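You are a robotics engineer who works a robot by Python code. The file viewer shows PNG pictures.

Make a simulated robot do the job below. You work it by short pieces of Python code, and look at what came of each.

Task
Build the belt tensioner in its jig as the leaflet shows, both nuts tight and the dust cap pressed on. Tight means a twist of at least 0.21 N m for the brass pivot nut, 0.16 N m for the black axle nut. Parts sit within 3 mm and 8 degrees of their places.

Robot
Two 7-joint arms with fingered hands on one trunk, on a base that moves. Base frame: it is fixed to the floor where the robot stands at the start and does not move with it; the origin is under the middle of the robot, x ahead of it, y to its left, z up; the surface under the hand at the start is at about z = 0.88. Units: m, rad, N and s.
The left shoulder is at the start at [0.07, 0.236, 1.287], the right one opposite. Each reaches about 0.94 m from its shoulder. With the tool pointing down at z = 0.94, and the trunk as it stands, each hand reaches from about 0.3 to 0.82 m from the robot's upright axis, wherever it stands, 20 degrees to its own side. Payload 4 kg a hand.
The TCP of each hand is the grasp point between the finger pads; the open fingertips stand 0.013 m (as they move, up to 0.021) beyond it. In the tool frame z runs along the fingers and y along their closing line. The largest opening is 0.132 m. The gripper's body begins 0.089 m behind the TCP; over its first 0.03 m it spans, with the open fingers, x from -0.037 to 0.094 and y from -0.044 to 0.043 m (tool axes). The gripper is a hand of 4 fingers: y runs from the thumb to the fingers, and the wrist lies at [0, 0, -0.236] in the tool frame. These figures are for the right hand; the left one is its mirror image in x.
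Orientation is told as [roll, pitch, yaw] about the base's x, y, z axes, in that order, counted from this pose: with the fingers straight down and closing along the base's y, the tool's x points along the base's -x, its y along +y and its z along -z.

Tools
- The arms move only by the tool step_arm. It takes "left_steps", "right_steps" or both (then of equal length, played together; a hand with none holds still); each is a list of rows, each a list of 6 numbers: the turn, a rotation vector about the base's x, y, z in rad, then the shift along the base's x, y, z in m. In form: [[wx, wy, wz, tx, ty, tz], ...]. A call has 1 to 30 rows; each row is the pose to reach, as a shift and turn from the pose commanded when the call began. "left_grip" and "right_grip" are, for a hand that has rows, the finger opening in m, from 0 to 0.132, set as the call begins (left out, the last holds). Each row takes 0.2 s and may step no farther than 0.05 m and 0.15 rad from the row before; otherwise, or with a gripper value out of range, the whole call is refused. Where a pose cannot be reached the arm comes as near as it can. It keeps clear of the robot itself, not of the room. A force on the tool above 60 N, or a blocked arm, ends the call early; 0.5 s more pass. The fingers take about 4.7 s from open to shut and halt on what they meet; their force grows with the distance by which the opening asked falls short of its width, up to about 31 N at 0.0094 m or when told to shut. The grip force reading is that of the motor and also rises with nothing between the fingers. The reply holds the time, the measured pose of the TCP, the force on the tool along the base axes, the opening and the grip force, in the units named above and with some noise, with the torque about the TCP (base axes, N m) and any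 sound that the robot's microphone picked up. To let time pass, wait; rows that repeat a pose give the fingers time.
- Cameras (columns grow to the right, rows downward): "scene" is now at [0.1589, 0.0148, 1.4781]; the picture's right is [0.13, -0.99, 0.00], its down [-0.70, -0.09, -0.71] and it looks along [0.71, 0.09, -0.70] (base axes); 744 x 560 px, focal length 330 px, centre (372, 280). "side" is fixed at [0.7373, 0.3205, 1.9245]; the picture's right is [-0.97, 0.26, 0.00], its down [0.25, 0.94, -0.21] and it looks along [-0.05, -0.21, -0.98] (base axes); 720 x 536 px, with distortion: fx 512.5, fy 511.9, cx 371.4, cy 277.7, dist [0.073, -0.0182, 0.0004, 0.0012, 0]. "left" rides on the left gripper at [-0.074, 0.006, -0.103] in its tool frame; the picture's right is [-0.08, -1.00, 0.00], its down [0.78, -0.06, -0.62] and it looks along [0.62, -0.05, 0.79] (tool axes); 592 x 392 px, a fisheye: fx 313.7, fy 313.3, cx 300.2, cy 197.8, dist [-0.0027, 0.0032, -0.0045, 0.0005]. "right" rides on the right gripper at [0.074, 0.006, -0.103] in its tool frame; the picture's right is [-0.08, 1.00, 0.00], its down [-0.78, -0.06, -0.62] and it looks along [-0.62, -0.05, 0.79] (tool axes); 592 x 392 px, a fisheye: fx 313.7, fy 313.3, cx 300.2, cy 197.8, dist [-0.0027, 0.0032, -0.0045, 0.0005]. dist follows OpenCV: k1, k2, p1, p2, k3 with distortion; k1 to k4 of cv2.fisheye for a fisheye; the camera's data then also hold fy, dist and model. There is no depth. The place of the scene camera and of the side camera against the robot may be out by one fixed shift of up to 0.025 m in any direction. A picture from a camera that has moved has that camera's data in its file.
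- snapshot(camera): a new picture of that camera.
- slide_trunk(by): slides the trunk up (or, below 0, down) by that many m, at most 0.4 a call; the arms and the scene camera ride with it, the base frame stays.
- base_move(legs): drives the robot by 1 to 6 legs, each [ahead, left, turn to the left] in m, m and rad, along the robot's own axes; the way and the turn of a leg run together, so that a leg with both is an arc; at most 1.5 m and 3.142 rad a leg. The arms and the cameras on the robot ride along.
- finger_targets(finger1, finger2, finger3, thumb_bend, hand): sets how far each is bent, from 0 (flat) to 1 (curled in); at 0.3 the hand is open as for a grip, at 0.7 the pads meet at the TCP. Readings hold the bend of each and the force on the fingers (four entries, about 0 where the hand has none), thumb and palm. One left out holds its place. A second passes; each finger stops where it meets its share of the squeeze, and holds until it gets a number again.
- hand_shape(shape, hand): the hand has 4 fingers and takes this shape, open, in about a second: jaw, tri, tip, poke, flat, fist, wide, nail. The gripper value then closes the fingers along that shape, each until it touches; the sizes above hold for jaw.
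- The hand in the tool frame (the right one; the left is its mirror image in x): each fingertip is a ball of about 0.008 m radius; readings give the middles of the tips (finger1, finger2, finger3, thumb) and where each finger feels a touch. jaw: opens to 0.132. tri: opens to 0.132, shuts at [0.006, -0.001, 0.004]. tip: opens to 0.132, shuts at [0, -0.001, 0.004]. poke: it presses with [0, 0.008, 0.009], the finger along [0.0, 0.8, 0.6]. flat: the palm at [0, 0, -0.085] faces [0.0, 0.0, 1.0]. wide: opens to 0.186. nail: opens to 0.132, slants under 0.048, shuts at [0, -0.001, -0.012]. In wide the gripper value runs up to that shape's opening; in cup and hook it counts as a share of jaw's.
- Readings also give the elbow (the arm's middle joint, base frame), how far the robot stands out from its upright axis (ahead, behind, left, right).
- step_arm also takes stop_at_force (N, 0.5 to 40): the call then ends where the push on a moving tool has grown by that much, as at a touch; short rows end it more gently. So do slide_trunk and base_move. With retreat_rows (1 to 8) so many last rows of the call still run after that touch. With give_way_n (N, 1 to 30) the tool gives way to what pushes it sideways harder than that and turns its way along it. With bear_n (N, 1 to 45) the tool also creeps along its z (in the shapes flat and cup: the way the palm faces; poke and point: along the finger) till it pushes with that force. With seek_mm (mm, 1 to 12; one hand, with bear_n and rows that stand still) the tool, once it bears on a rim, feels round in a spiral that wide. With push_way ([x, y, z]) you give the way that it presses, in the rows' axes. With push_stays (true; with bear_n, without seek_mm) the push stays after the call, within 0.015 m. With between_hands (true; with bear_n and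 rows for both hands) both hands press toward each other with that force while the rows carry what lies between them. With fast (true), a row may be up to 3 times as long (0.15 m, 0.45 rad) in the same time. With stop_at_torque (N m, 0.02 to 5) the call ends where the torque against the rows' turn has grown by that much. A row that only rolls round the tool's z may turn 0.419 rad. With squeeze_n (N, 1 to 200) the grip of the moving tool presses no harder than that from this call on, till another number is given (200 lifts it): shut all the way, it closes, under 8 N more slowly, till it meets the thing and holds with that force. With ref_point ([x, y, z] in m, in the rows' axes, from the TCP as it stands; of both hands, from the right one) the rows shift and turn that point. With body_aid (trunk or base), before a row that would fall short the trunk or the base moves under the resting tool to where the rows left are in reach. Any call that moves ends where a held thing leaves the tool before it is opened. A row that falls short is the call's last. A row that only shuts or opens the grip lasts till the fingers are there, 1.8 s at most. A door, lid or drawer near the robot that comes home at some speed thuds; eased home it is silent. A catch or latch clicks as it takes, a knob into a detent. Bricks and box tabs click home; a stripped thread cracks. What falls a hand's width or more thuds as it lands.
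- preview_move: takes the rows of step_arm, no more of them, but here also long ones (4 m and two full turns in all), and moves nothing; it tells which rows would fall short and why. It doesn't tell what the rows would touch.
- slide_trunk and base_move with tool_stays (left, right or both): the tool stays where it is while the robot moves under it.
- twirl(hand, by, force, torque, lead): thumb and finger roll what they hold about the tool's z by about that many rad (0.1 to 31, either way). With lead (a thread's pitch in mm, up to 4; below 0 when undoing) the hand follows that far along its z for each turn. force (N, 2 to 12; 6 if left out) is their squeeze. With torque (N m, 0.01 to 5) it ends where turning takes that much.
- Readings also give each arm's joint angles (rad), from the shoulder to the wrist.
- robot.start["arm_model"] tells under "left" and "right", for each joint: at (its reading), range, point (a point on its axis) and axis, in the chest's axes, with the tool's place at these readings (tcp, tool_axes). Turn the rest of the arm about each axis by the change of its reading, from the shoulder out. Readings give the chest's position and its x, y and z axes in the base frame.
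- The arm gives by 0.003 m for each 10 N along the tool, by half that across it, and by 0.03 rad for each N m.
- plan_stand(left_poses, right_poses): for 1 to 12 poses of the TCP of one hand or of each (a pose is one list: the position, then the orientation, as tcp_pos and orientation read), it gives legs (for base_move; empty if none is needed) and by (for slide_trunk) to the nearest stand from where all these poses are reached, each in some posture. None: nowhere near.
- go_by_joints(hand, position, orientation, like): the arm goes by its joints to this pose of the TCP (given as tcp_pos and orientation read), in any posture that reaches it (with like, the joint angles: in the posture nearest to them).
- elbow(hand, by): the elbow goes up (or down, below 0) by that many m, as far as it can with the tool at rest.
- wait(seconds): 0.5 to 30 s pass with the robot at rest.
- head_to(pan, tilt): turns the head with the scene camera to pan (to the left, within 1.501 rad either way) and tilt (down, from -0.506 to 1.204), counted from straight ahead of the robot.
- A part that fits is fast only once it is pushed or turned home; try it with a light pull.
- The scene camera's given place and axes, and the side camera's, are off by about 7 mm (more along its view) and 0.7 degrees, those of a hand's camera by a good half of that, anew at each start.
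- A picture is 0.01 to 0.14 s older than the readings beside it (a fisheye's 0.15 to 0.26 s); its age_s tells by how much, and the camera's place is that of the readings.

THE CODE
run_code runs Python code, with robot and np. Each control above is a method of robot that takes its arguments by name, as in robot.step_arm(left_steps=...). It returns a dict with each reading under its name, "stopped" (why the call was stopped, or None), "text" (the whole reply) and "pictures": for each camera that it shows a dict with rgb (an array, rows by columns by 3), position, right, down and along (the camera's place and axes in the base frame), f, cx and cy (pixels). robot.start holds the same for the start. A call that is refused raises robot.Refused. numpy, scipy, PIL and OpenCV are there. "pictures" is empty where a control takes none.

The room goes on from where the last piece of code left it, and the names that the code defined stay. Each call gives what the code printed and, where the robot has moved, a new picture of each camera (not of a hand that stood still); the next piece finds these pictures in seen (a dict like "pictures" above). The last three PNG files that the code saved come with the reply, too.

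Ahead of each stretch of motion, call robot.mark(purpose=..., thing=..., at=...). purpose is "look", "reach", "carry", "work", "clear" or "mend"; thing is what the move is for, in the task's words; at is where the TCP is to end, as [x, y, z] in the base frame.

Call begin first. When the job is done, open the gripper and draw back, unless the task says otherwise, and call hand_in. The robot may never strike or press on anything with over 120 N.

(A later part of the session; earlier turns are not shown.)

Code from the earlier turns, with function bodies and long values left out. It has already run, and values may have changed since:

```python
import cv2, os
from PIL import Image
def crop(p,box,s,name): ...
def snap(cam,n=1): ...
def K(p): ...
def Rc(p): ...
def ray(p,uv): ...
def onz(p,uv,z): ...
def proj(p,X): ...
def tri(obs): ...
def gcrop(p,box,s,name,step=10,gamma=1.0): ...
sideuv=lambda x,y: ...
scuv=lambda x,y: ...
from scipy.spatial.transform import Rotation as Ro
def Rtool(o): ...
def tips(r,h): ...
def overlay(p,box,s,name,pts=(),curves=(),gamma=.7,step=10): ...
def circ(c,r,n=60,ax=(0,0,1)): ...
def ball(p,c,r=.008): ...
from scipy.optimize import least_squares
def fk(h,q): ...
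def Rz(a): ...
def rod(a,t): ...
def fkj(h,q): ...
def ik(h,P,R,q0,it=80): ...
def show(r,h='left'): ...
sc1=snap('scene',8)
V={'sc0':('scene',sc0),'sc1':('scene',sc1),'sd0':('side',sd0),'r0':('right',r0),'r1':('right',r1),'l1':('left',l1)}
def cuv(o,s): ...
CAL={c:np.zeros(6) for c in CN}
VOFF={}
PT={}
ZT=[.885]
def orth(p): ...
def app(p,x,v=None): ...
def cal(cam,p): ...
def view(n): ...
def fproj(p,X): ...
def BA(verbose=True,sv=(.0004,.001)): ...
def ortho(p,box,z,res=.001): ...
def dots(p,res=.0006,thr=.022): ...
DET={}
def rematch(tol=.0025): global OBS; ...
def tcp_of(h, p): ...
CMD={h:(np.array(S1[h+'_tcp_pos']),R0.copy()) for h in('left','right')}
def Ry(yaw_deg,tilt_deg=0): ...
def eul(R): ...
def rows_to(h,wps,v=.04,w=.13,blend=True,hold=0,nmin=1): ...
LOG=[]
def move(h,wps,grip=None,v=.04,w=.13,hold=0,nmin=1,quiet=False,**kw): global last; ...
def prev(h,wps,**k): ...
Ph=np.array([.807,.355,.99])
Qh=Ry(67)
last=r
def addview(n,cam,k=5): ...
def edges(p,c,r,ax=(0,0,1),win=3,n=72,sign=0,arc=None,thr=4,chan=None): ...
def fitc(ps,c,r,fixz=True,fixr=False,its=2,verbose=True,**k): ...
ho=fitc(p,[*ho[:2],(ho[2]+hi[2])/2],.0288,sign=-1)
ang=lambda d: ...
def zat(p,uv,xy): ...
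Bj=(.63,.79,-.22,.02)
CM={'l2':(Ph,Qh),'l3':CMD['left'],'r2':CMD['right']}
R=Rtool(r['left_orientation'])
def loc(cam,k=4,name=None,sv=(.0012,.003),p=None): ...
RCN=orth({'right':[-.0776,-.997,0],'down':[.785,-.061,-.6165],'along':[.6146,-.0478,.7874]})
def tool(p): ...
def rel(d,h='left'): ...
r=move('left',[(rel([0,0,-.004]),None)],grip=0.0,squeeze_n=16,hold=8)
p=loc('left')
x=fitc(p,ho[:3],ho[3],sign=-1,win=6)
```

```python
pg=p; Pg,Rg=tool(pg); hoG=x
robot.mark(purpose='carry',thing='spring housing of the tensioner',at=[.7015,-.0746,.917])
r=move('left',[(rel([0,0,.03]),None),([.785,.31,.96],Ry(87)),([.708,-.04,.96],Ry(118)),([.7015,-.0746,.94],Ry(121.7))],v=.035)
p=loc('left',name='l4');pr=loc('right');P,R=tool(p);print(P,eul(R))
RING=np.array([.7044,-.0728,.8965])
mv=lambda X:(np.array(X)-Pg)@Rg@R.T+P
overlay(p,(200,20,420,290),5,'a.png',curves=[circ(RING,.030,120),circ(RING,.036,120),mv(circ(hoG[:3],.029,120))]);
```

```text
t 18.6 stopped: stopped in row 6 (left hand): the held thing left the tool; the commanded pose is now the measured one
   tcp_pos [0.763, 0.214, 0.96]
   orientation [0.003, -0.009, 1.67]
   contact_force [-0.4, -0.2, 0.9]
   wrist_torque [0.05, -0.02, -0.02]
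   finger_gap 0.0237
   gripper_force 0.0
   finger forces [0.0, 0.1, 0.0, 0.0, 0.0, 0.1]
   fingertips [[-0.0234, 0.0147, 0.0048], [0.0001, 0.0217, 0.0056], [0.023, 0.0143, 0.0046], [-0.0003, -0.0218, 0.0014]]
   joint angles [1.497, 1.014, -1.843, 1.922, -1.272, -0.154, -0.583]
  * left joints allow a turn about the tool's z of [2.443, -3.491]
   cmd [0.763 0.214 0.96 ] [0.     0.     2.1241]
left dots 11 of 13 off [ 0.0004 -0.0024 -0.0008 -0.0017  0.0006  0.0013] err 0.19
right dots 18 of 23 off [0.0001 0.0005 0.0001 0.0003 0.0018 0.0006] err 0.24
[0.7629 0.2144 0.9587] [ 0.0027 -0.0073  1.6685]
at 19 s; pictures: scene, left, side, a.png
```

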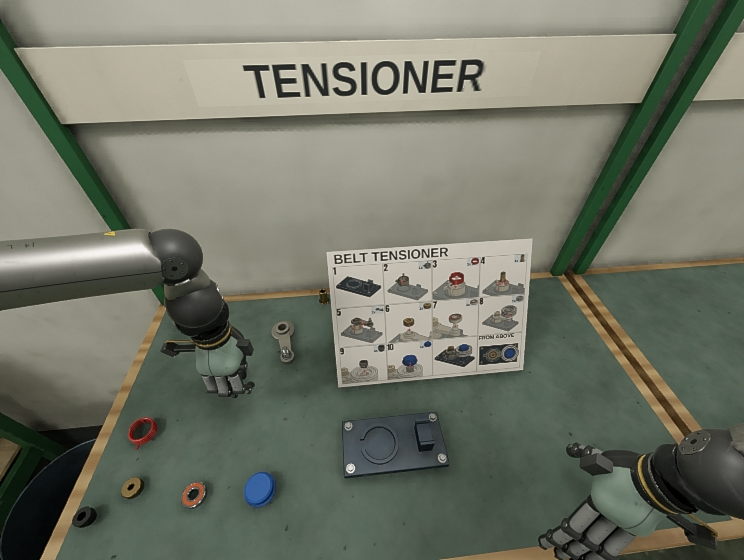

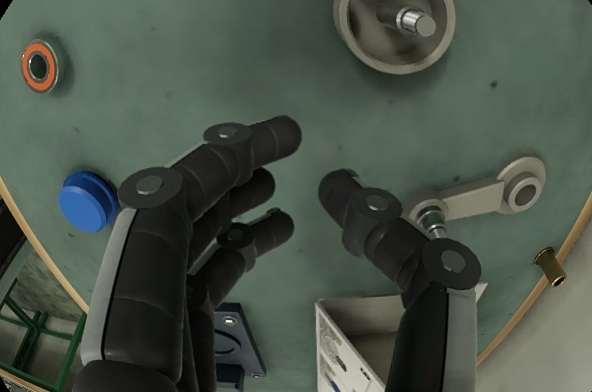

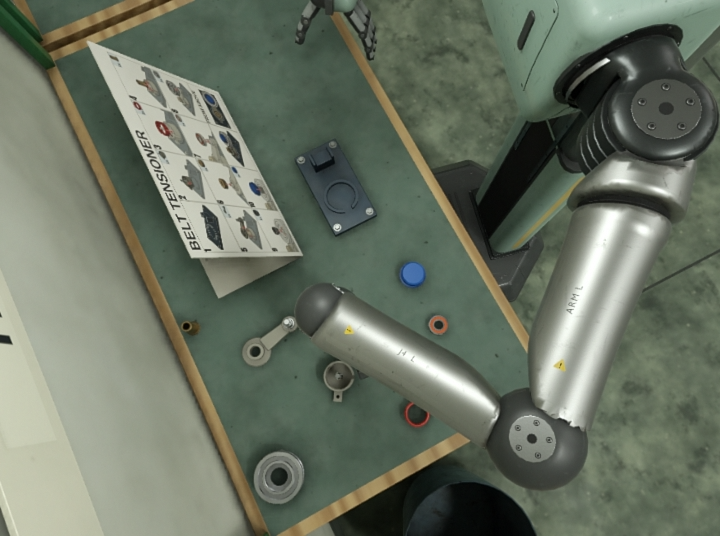

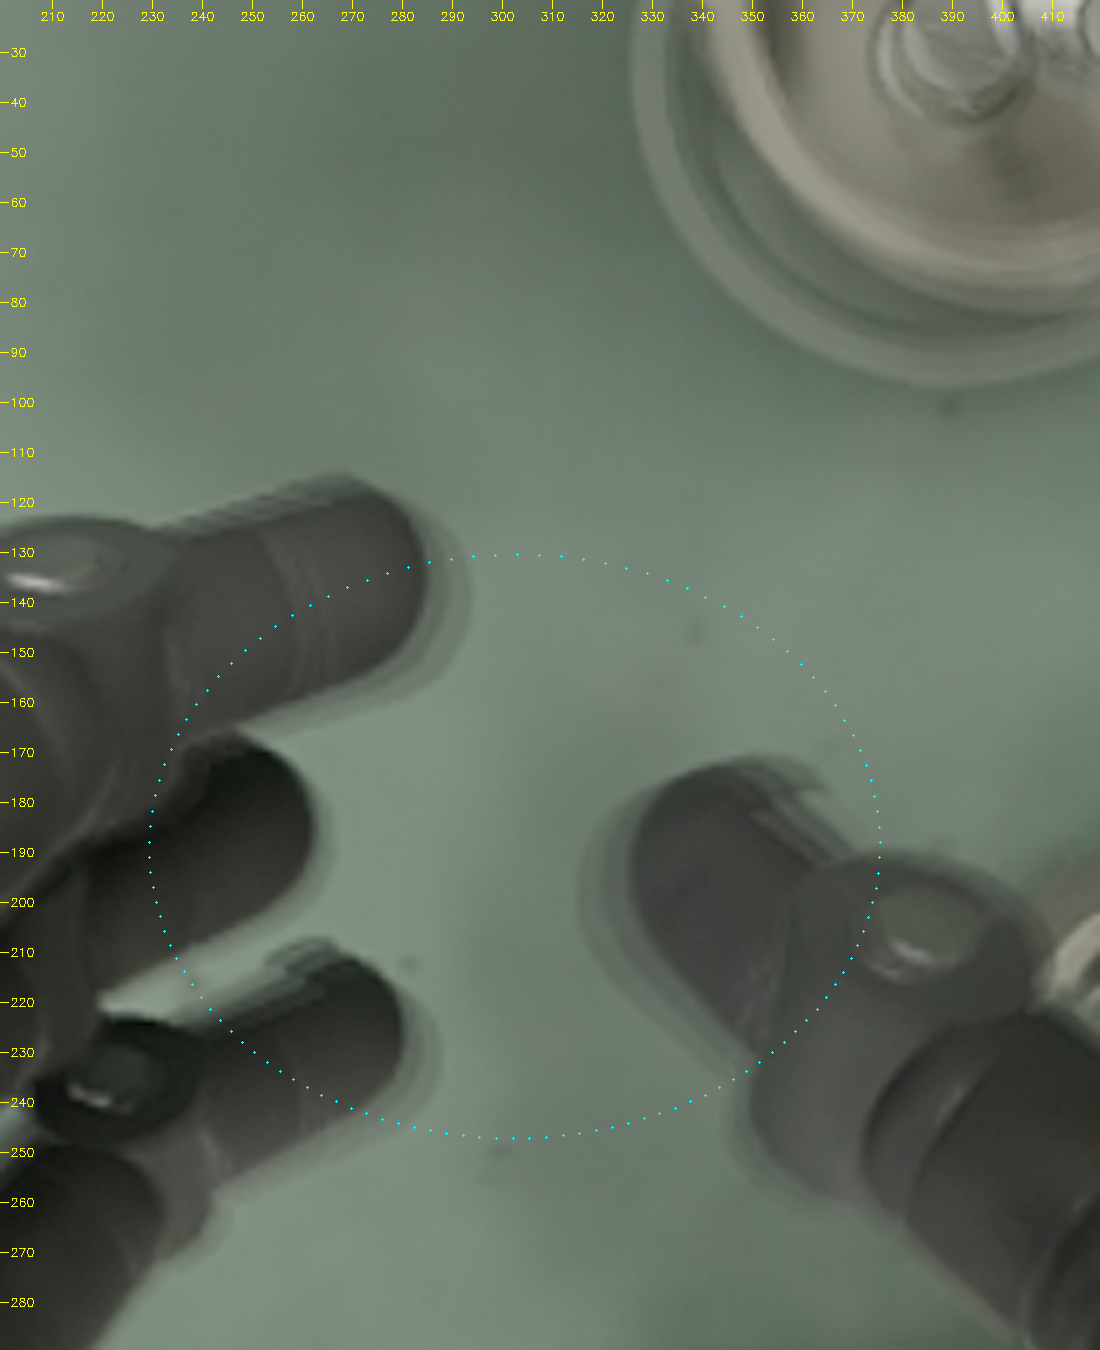

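```python
import time
print(LOG[-1]['text'][-700:]); print(LOG[-2]['text'][:1200])
for d in (V,VOFF,DET): d.pop('l4',None)
def move(h,wps,grip=None,v=.04,w=.13,hold=0,nmin=1,quiet=False,**kw):
    global last
    rows,end=rows_to(h,wps,v,w,hold=hold,nmin=nmin)
    a={h+'_steps':rows}
    if grip is not None: a[h+'_grip']=grip
    r=robot.step_arm(**a,**kw); last=r; LOG.append(r)
    if r['stopped'] or 'give_way_n' in kw: CMD[h]=(np.array(r[h+'_tcp_pos']),Rtool(r[h+'_orientation']))
    elif 'bear_n' in kw: CMD[h]=(np.array(r[h+'_tcp_pos']),end[1])
    else: CMD[h]=end
    if not quiet: show(r,h); print('   cmd',CMD[h][0],eul(CMD[h][1]))
    return r
CMD['left']=(np.array(last['left_tcp_pos']),Rtool(last['left_orientation']))
p=loc('left',name='l4'); ps=loc('side'); print(tool(p)[0],eul(tool(p)[1]))
c=onz(ps,(339,376.5),.9115); ho=fitc([ps],c,.029,sign=-1); ho=fitc([p,ps],ho[:3],.029,sign=-1,fixz=False)
overlay(ps,(310,350,370,410),12,'a.png',curves=[circ(ho[:3],.029)])
overlay(pg,(150,50,450,290),5,'b.png',curves=[ball(pg,Pg+Rg@t) for t in LOG[-2]['left_fingertips']],step=20);
```

```text
0, 0.1, 0.1]
right_fingertips: [[0.0228, 0.0741, 0.0047], [0.0003, 0.0741, 0.0053], [-0.023, 0.0742, 0.005], [0.0004, -0.0749, 0.0044]]
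right_joint angles: [1.684, 1.37, -2.168, 2.421, -0.972, -0.288, -0.279]
right_elbow: [0.4785, -0.6705, 1.3786]
left joints allow a turn about the tool's z of: [2.443, -3.491]
trunk travel left (down, up): [-0.865, 0.075]
robot x, y, heading: [0.3124, -0.0996, -0.0]
stands out: [0.525, 0.288, 0.59, 0.646]
chest position: [0.314, -0.1007, 1.3859]
chest axes: [[1.0, 0.0018, -0.003], [-0.0018, 1.0, 0.0009], [0.003, -0.0009, 1.0]]
head pan, tilt: [0.129, 0.775]
stopped in row 6 (left hand): the held thing left the tool; the commanded pose is now the measured one
time_s: 17.1
left_tcp_pos: [0.8076, 0.3545, 0.9064]
left_orientation: [0.002, 0.003, 1.449]
left_contact_force: [0.0, -0.2, 0.9]
left_mean force: [-0.21, 0.02, 0.18]
left_wrist_torque: [0.0, 0.0, 0.01]
left_finger_gap: 0.047
left_gripper_force: 15.7
left_shape: jaw
left_bend: [0.59, 0.55, 0.6, 0.53]
left_finger forces: [3.6, 2.4, 2.9, 0.1, 9.1, 0.1]
left_fingertips: [[-0.0237, 0.0265, 0.0043], [-0.0005, 0.0337, 0.0053], [0.0228, 0.024, 0.0056], [-0.0003, -0.0365, 0.0037]]
left_touch: [[-0.0182, 0.0206, 0.005], [-0.0007, 0.027, 0.0047], [0.0188, 0.0201, 0.0051], [0.0012, -0.0303, 0.004]]
left_joint angles: [1.428, 1.084, -1.909, 1.485, -1.103, -0.028, -1.286]
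left_elbow: [0.564, 0.4302, 1.3533]
right_tcp_pos: [0.6343, -0.3673, 0.9756]
right_orientation: [-0.001, -0.242, 1.187]
right_contact_force: [0.2, 0.2, 0.2]
right_mean force: [-0.03, 0.07, 0.23]
right_wrist_torque: [-0.04, 0.04, 0.0]
right_finger_gap: 0.1317
right_gripper_force: 0.0
right_shape: jaw
right_bend: [0.3, 0.3, 0.3, 0.3]
right_finger forces: [0.0, 0.1, 0.1, 0.1, 0.1, 0.0]
right_fingertips: [[0.0228, 0.0741, 0.0047], [0.0003, 0.0741, 0.0053], [-0.023, 0.0742, 0.005], [0.0004, -0.0749, 0.0044]]
right_joint angles: [1.6
left dots 18 of 18 off [-0.0012  0.0001 -0.001   0.0002  0.001  -0.0008] err 0.42
side dots 42 of 44 off [ 0.     -0.0001  0.0001 -0.0003  0.0004  0.0003] err 0.16
[0.7625 0.2147 0.9589] [ 0.0042 -0.0082  1.6694]
circle [0.7995 0.2881 0.9115 0.0295] n 69 med px 0.1
circle [0.7998 0.2879 0.9115 0.0292] n 113 med px 0.12
at 19 s; pictures: a.png, b.png
```

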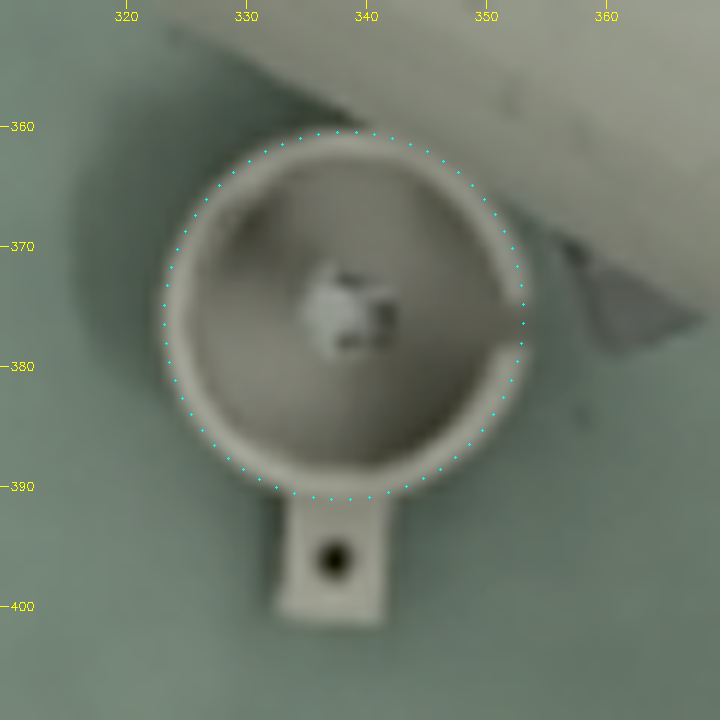

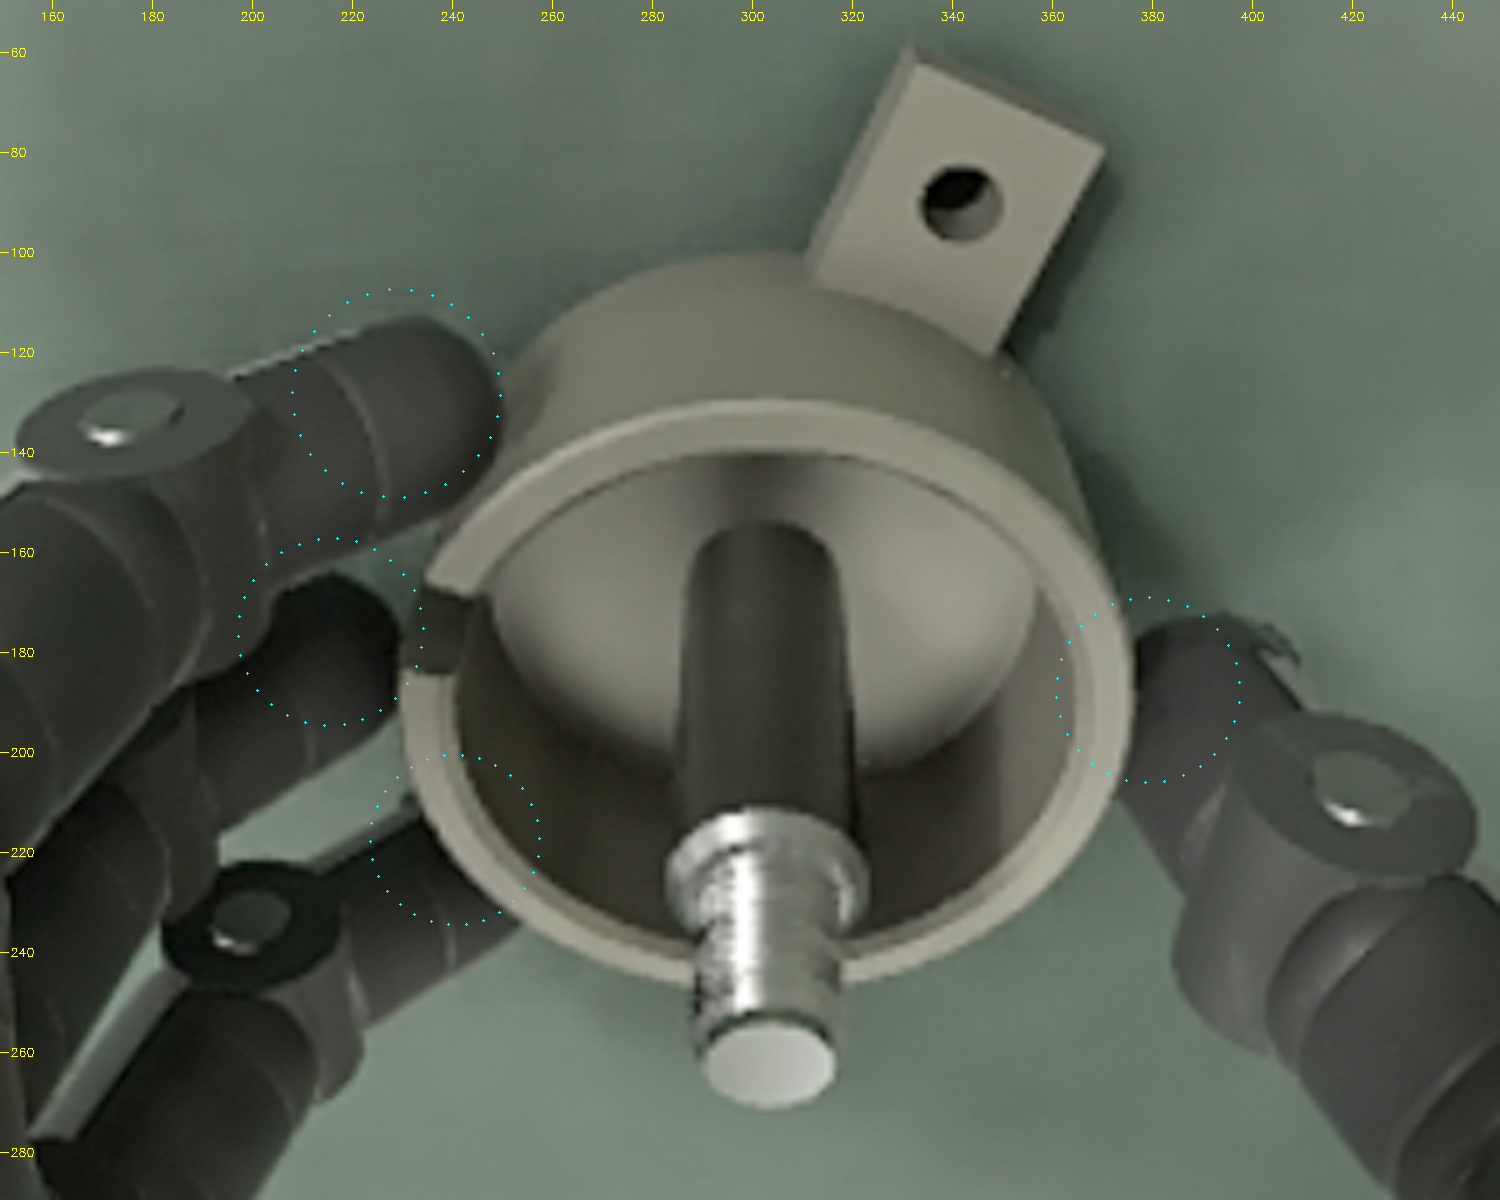

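```python
lug=ang(onz(ps,(337.4,396.1),.89)-ho[:3]);print(lug)
Q=Ry(lug+19); T=ho[:3]+Q@[0,.0012,0]; T[2]=.902
robot.mark(purpose='mend',thing='spring housing of the tensioner',at=list(T))
r=move('left',[([.775,.24,.972],None),([T[0],T[1],.968],Q),([T[0],T[1],.93],Q),(T,Q)],grip=.074,v=.018,quiet=True)
r=move('left',[(T,Q)],grip=0.0,squeeze_n=200,hold=2)
pg=loc('left');Pg,Rg=tool(pg);print(Pg,eul(Rg));hoG=fitc(pg,ho[:3],ho[3],sign=-1,win=6)
r=move('left',[(rel([0,0,.008]),Q)],nmin=2,hold=4)
p=loc('left');P,R=tool(p);print(P,eul(R))
Image.fromarray(np.concatenate([gcrop(q,(170,50,440,310),3,None,step=20) for q in (pg,p)],1)).save('a.png')
```

```text
71.51352149456417
t 24.6 stopped: None
   tcp_pos [0.7985, 0.2887, 0.9009]
   orientation [0.002, 0.006, 1.574]
   contact_force [0.3, 0.2, 0.1]
   wrist_torque [0.02, 0.0, 0.01]
   finger_gap 0.0459
   gripper_force 31.1
   finger forces [9.6, 10.0, 11.1, 0.0, 30.0, 0.0]
   fingertips [[-0.0233, 0.0245, 0.0041], [-0.0003, 0.0343, 0.0054], [0.0222, 0.0244, 0.0045], [-0.0001, -0.0351, 0.0024]]
   joint angles [1.391, 1.03, -1.866, 1.616, -1.122, -0.108, -0.991]
  * left_mean force [0.22, 0.07, -0.17]
  * left_touch [[-0.0207, 0.0201, 0.0049], [0.0, 0.028, 0.0055], [0.02, 0.0206, 0.004], [-0.0002, -0.0291, 0.0025]]
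  * left joints allow a turn about the tool's z of [2.094, -4.014]
   cmd [0.7986 0.2879 0.902 ] [0.     0.     1.5798]
left dots 10 of 10 off [-0.0005  0.0003 -0.0024 -0.0022 -0.     -0.0003] err 0.28
[0.7985 0.2889 0.8999] [0.0014 0.004  1.576 ]
circle [0.8002 0.2867 0.9115 0.0294] n 71 med px 0.32
t 25.9 stopped: None
   tcp_pos [0.7992, 0.2886, 0.9092]
   orientation [0.002, 0.006, 1.574]
   contact_force [0.4, 0.1, -1.4]
   wrist_torque [-0.02, 0.01, 0.02]
   finger_gap 0.0459
   gripper_force 30.7
   finger forces [9.6, 10.0, 11.1, 0.1, 30.1, 0.0]
   fingertips [[-0.0233, 0.0245, 0.0041], [-0.0003, 0.0343, 0.0054], [0.0222, 0.0244, 0.0045], [-0.0001, -0.0351, 0.0024]]
   joint angles [1.428, 1.035, -1.892, 1.634, -1.127, -0.098, -0.979]
  * left_mean force [-0.05, 0.0, -1.61]
  * left_touch [[-0.0196, 0.02, 0.0051], [-0.0002, 0.0284, 0.0054], [0.02, 0.0206, 0.0051], [0.0001, -0.0286, 0.003]]
  * left joints allow a turn about the tool's z of [2.094, -4.014]
   cmd [0.7986 0.2879 0.91  ] [0.     0.     1.5798]
left dots 9 of 12 off [-0.0008  0.0001 -0.0003 -0.0008 -0.0007  0.0006] err 0.33
[0.7987 0.289  0.9082] [0.0017 0.0037 1.5761]
at 26 s; pictures: scene, left, side, a.png
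```

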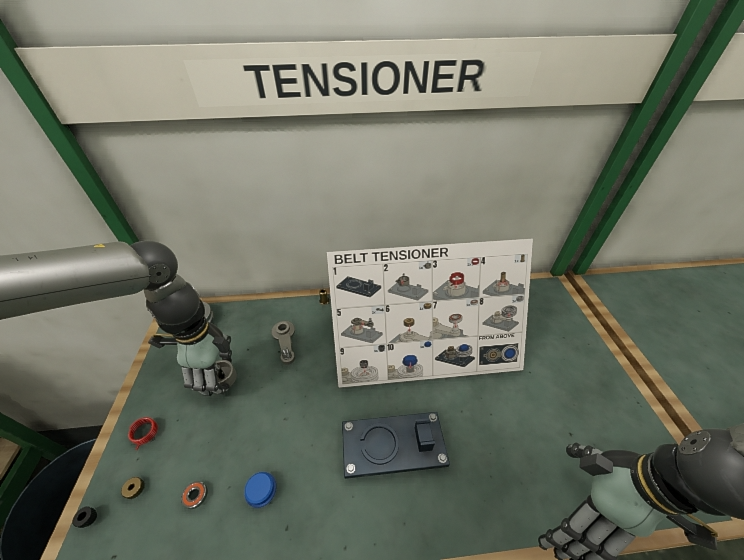

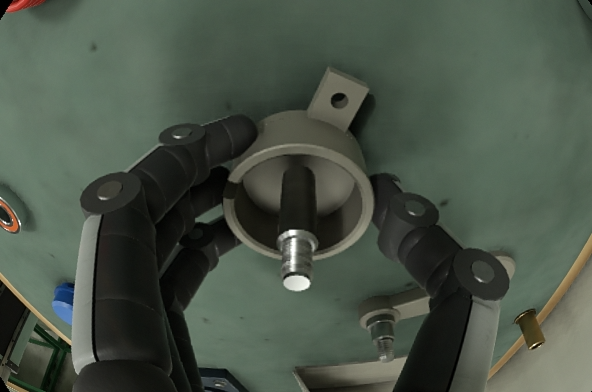

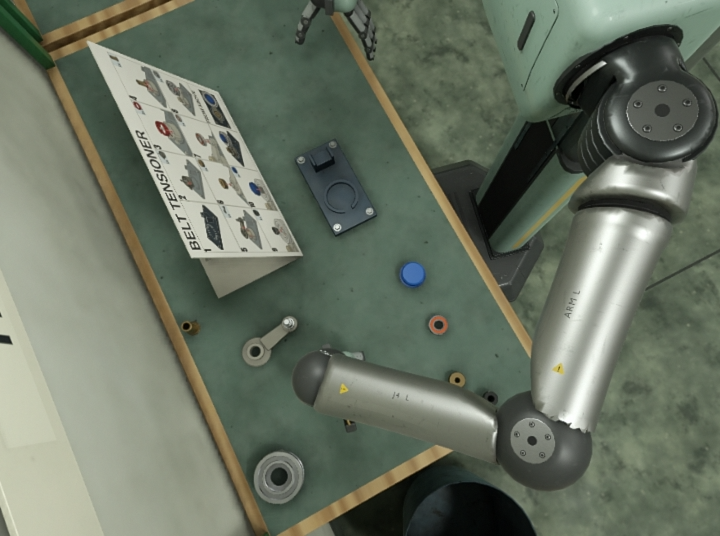

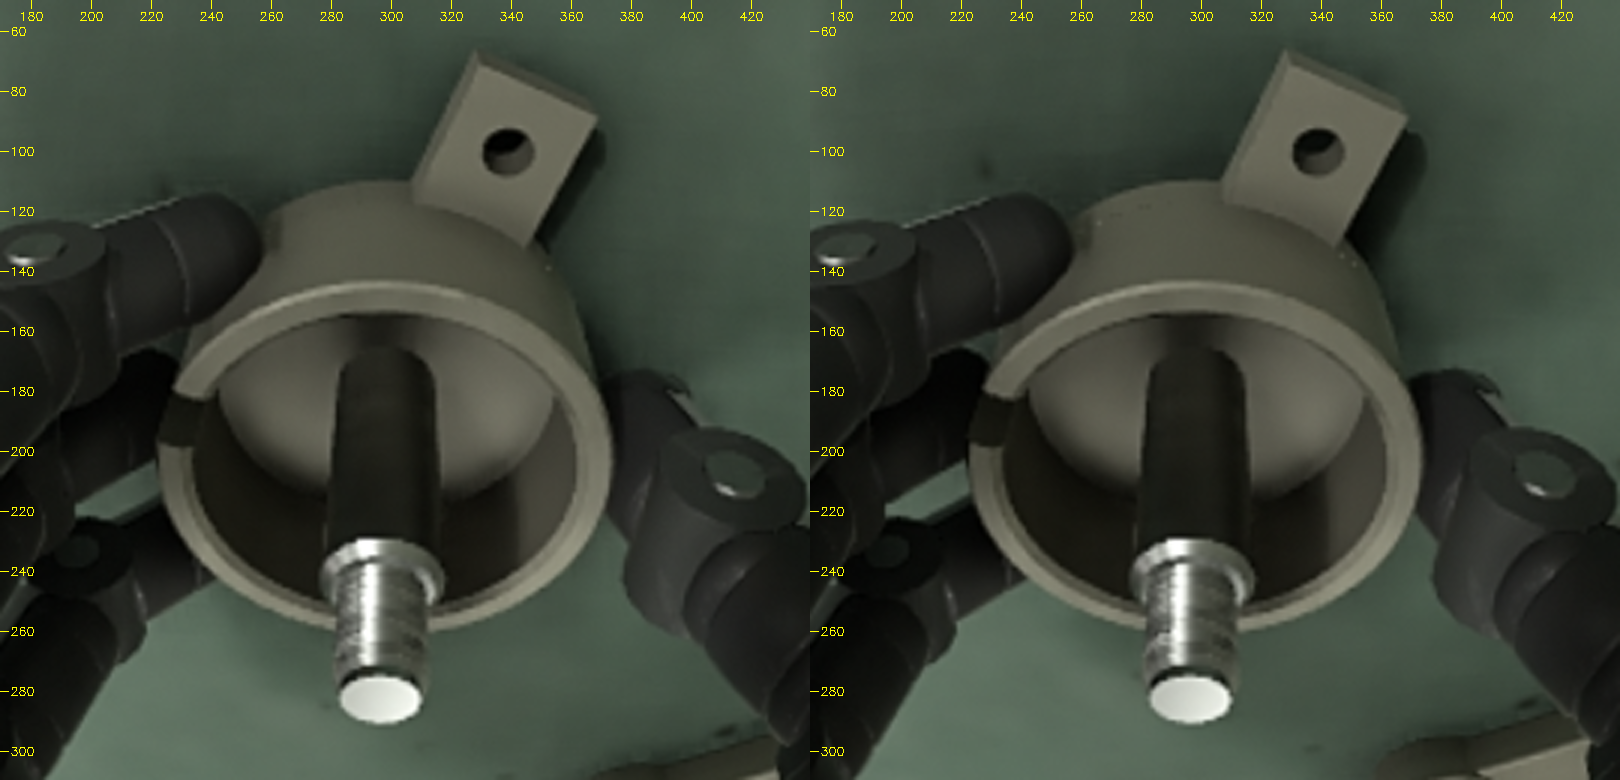

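```python
f=cuv((170,50),3)
L=onz(pg,[f(508,152),f(480,66),f(597,118)],ZT[0]+.007); lugG=(ang(L[0]-hoG[:3])+ang(L[1:].mean(0)-hoG[:3]))/2; print(lugG,np.linalg.norm((L-hoG[:3])[:,:2],axis=1),ang(L[1]-L[2])-90)
dR=Rz(np.radians(103-lugG));Q=dR@CMD['left'][1];T=RING-dR@(hoG[:3]-Pg);T[2]=.928;print(T,eul(Q))
robot.mark(purpose='carry',thing='spring housing of the tensioner',at=[T[0],T[1],.911])
r=move('left',[(rel([-.004,-.015,.022]),None),([T[0]+.004,T[1]+.02,.934],Q),(T,Q)],v=.03)
time.sleep(.4)
p=loc('left',name='l5');pr=loc('right');P,R=tool(p);print(P,eul(R))
overlay(p,(200,20,420,300),5,'a.png',curves=[circ(RING,.030,120),circ(RING,.036,120),mv(circ(hoG[:3],.029,120))]);print(mv(hoG[:3]))
```

```text
71.35230697471431 [0.0398 0.0494 0.0495] 71.74142164859805
[ 0.7018 -0.0718  0.928 ] [0.     0.     2.1321]
t 29.8 stopped: None
   tcp_pos [0.7018, -0.0721, 0.9267]
   orientation [0.001, 0.005, 2.127]
   contact_force [0.2, -0.4, -0.4]
   wrist_torque [-0.01, -0.01, 0.0]
   finger_gap 0.0459
   gripper_force 30.7
   finger forces [9.6, 10.1, 11.0, 0.0, 30.0, 0.0]
   fingertips [[-0.0233, 0.0245, 0.0041], [-0.0003, 0.0343, 0.0054], [0.0222, 0.0244, 0.0045], [-0.0001, -0.0351, 0.0024]]
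   joint angles [1.452, 0.255, -1.92, 1.901, -1.241, -0.236, 0.611]
  * left_touch [[-0.0203, 0.0207, 0.0046], [-0.0001, 0.0279, 0.0047], [0.0197, 0.021, 0.005], [-0.0001, -0.0285, 0.003]]
  * left joints allow a turn about the tool's z of [3.84, -2.443]
   cmd [ 0.7018 -0.0718  0.928 ] [0.     0.     2.1321]
left dots 5 of 5 off [-0.0003 -0.002   0.002  -0.0005 -0.0016  0.0019] err 0.31
right dots 16 of 16 off [-0.0005 -0.0007  0.      0.      0.0012 -0.0018] err 0.24
[ 0.7007 -0.0736  0.928 ] [0.001  0.0036 2.1272]
[ 0.7033 -0.0746  0.9396]
at 30 s; pictures: scene, left, side, a.png
```

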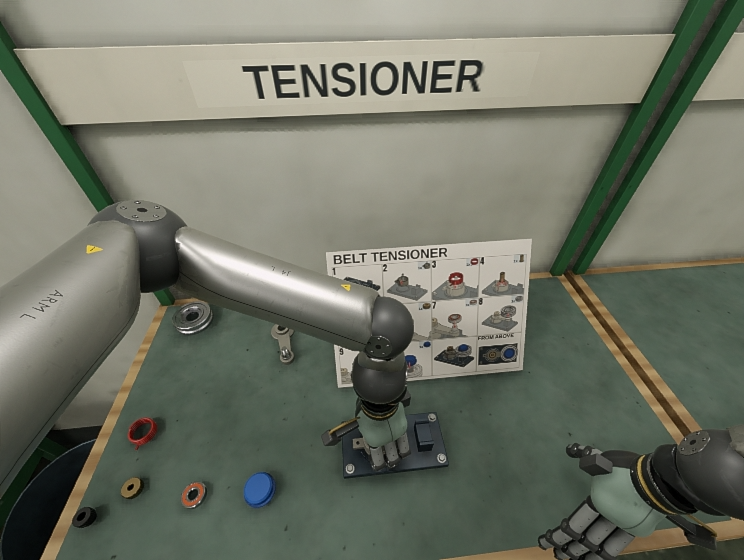

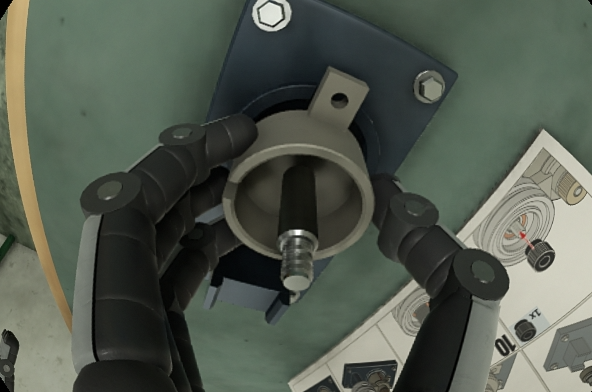

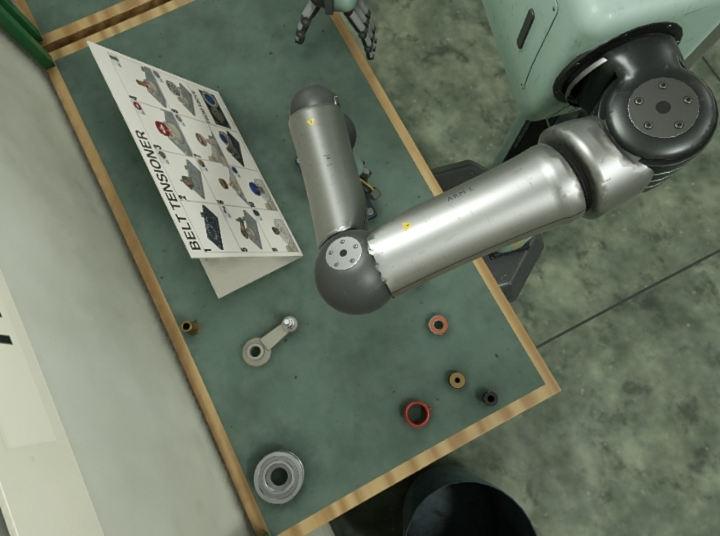

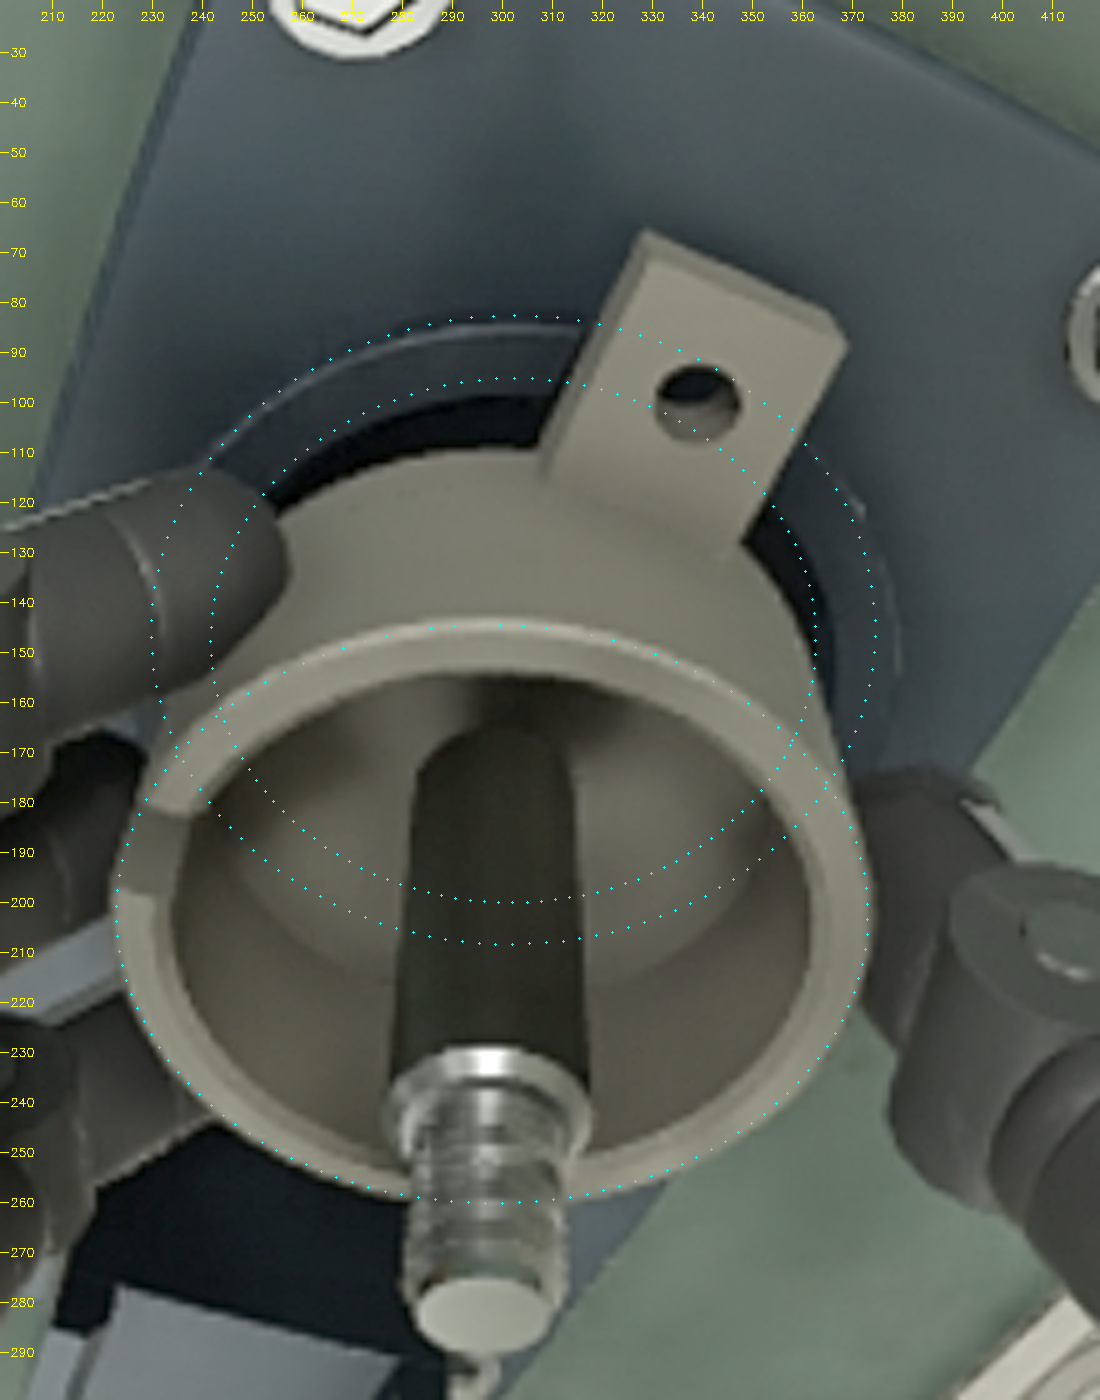

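```python
f=cuv((200,20),5)
U=[f(272,492),f(330,445),f(400,412),f(480,397),f(555,397),f(780,490),f(815,555),f(835,630)]
def cfit(X,r=None):
    X=np.array(X)[:,:2]
    s=least_squares(lambda y:np.linalg.norm(X-y[:2],axis=1)-(y[2] if r is None else r),np.r_[X.mean(0),.02],x_scale=.001);return s.x,np.abs(s.fun).max()
for z in (.896,.8975): print(z,cfit(onz(p,U,z)))
x=fitc(p,[.7055,-.0728,.897],.030,sign=1,win=3,arc=[(-95,-42),(-8,55)],thr=2)
x=fitc(p,x[:3],.030,sign=1,win=3,arc=[(-95,-42),(-8,55)],thr=2,fixr=True)
print(onz(p,[(271.5,13.5),(431,89)],.898),PT['sFL'],PT['sBL'])
hc=mv(hoG[:3])
c=overlay(pr,(300,255,400,360),10,None,curves=[circ(hc,.029),circ(hc-[0,0,.029],.029),circ(RING,.036)],pts=[hc+[0,0,.033]],gamma=.6);Image.fromarray(c[::-1,::-1]).save('a.png')
Image.fromarray((255*(np.concatenate([ortho(q,Bj,.8965,.0003) for q in (p,view('sc1'))],1)/255)**.6).astype(np.uint8)).save('b.png')
```

```text
0.896 (array([ 0.7074, -0.0755,  0.0324]), np.float64(0.0008434255397495455))
0.8975 (array([ 0.7068, -0.0747,  0.0321]), np.float64(0.0008340159207874329))
circle [ 0.7068 -0.0759  0.897   0.0325] n 19 med px 0.09
Traceback (most recent call last):
  File "code24", line 9, in <module>
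    x=fitc(p,x[:3],.030,sign=1,win=3,arc=[(-95,-42),(-8,55)],thr=2,fixr=True)
  File "code16", line 31, in fitc
    s=least_squares(res,x[fr],loss='cauchy',f_scale=.4,x_scale=.001);x[fr]=s.x
  File "code16", line 30, in res
    return np.concatenate(o)
           ~~~~~~~~~~~~~~^^^
ValueError: need at least one array to concatenate
at 30 s; pictures: none, as the robot has not moved
```

```python
print(onz(p,[(271.5,13.5),(431,89)],.898),PT['sFL'],PT['sBL'])
hc=mv(hoG[:3])
c=overlay(pr,(300,255,400,360),10,None,curves=[circ(hc,.029),circ(hc-[0,0,.029],.029),circ(RING,.036)],pts=[hc+[0,0,.033]],gamma=.6);Image.fromarray(c[::-1,::-1]).save('a.png')
def oview(q,c,z,half=.06,res=.0002,rs=(),gamma=.55):
    B=(c[0]-half,c[0]+half-1e-9,c[1]-half,c[1]+half-1e-9);o=np.ascontiguousarray((255*(ortho(q,B,z,res)/255)**gamma).astype(np.uint8))
    m=half/res
    for r_ in rs:
        for t in np.linspace(0,6.283,72): cv2.circle(o,(int(round(m+r_/res*np.cos(t))),int(round(m+r_/res*np.sin(t)))),1,(0,255,255),-1)
    cv2.drawMarker(o,(int(m),int(m)),(255,0,255),0,11,1);return o
Image.fromarray(np.r_[np.concatenate([oview(q,RING,.8965,rs=(.03,.0365)) for q in (p,view('sc1'))],1),np.concatenate([oview(q,RING,.8965,rs=(.03,.0365)) for q in (view('l1'),view('r0'))],1)]).save('b.png')
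```

```text
[[ 0.6549 -0.0258  0.898 ]
 [ 0.7308 -0.0085  0.898 ]] [ 0.6556 -0.0262  0.8957] [ 0.7286 -0.009   0.8979]
at 30 s; pictures: a.png, b.png
```

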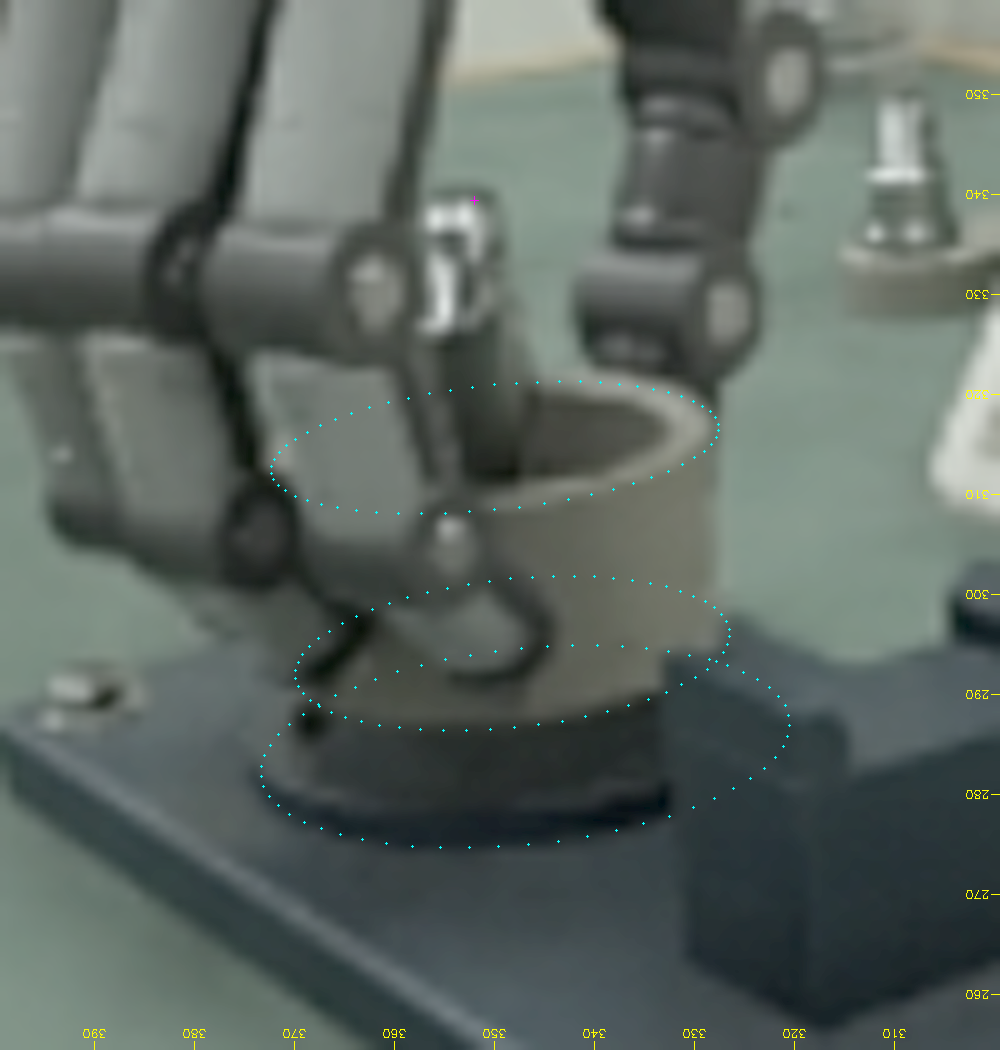

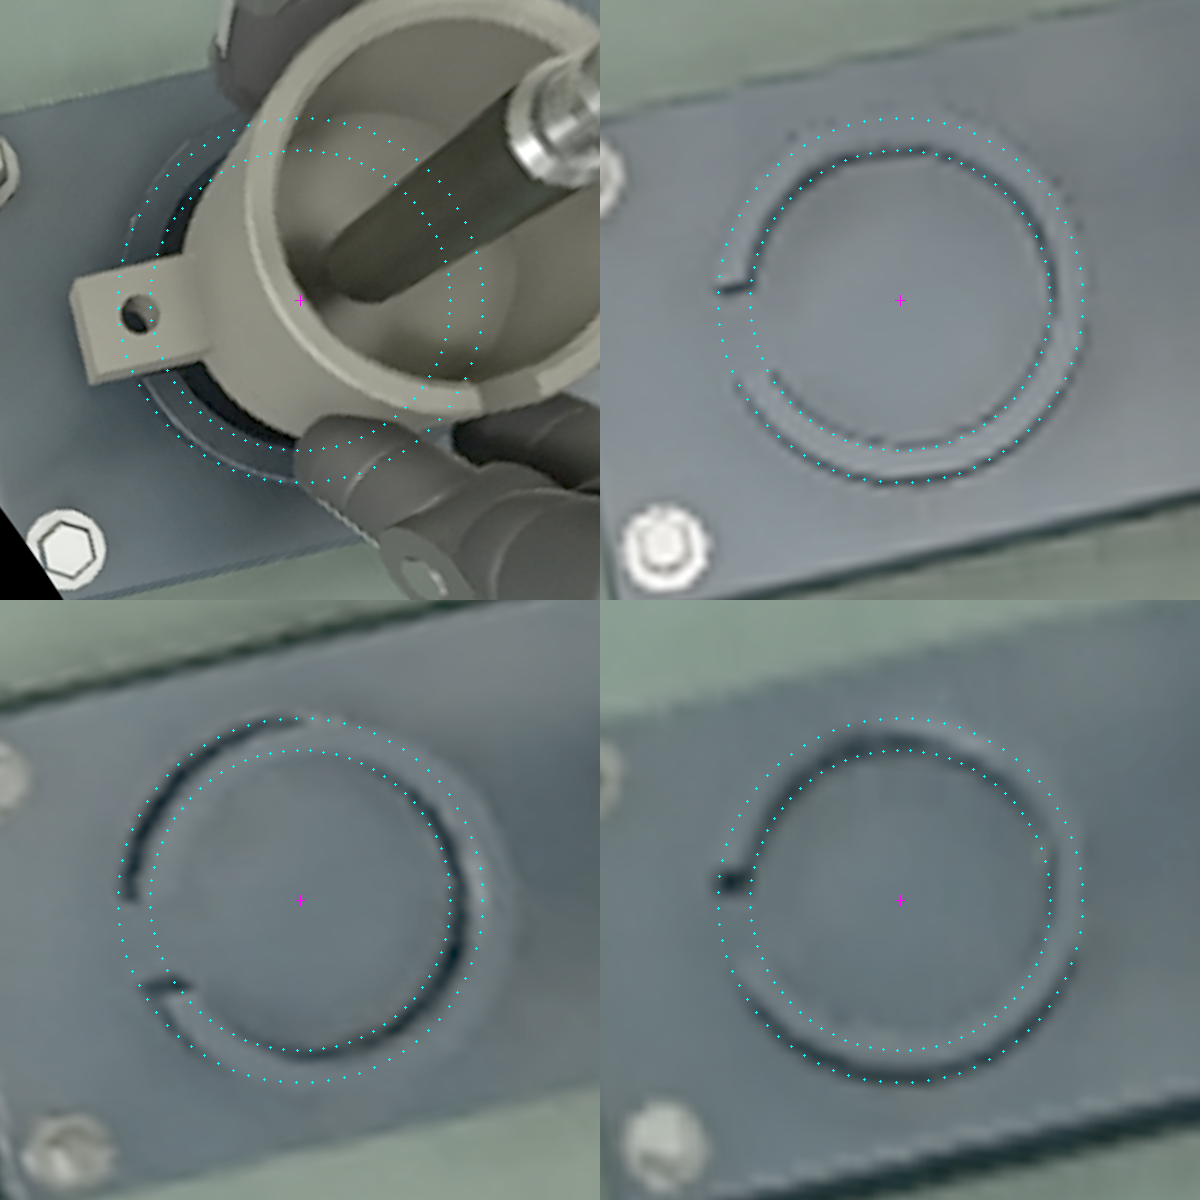

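```python
r=move('left',[(rel([.0025,.0015,-.006]),None),(rel([.0025,.0015,-.019]),None)],v=.003,stop_at_force=6)
print(r['text'][-300:])
time.sleep(.4)
p=loc('left');pr=loc('right');P,R=tool(p);print(P,eul(R));hc=mv(hoG[:3]);print(hc)
overlay(p,(200,20,420,300),4,'a.png',curves=[mv(circ(hoG[:3],.029,120))],gamma=.6)
def obs(box=(290,245,410,375),s=8,name='b.png',**k):
    c=overlay(pr,box,s,None,gamma=.6,**k);Image.fromarray(c[::-1,::-1]).save(name)
obs()
```

```text
t 31.5 stopped: stopped in row 6 (left hand): the force on the tool changed by as much as was asked; the commanded pose now lies on the row's line, as far along as the tool got
   tcp_pos [0.7037, -0.0702, 0.9178]
   orientation [0.001, 0.005, 2.127]
   contact_force [-0.6, -1.9, -0.4]
   wrist_torque [-0.08, 0.01, 0.01]
   finger_gap 0.046
   gripper_force 31.1
   finger forces [11.3, 10.5, 11.6, 0.0, 30.1, 0.0]
   fingertips [[-0.0233, 0.0245, 0.0041], [-0.0003, 0.0343, 0.0054], [0.023, 0.0249, 0.0058], [-0.0001, -0.0351, 0.0024]]
   joint angles [1.438, 0.258, -1.927, 1.88, -1.229, -0.244, 0.586]
  * left_touch [[-0.0197, 0.0199, 0.0051], [-0.0006, 0.0273, 0.0049], [0.0205, 0.021, 0.0054], [0.0002, -0.0285, 0.0029]]
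  * left joints allow a turn about the tool's z of [3.84, -2.443]
   cmd [ 0.7037 -0.0702  0.9178] [0.001 0.005 2.127]
0.3145, -0.101, 1.3865]
chest axes: [[1.0, 0.0016, -0.0029], [-0.0016, 1.0, 0.0015], [0.0029, -0.0015, 1.0]]
head pan, tilt: [0.129, 0.775]
stopped in row 6 (left hand): the force on the tool changed by as much as was asked; the commanded pose now lies on the row's line, as far along as the tool got
left dots 4 of 4 off [-0.0004 -0.0023 -0.0012  0.0003 -0.0009  0.0019] err 0.19
right dots 17 of 19 off [-0.0005 -0.0009 -0.0003  0.0003  0.0006 -0.    ] err 0.18
[ 0.7031 -0.0711  0.9177] [0.0016 0.0035 2.1267]
[ 0.7057 -0.072   0.9293]
at 32 s; pictures: scene, left, side, a.png, b.png
```

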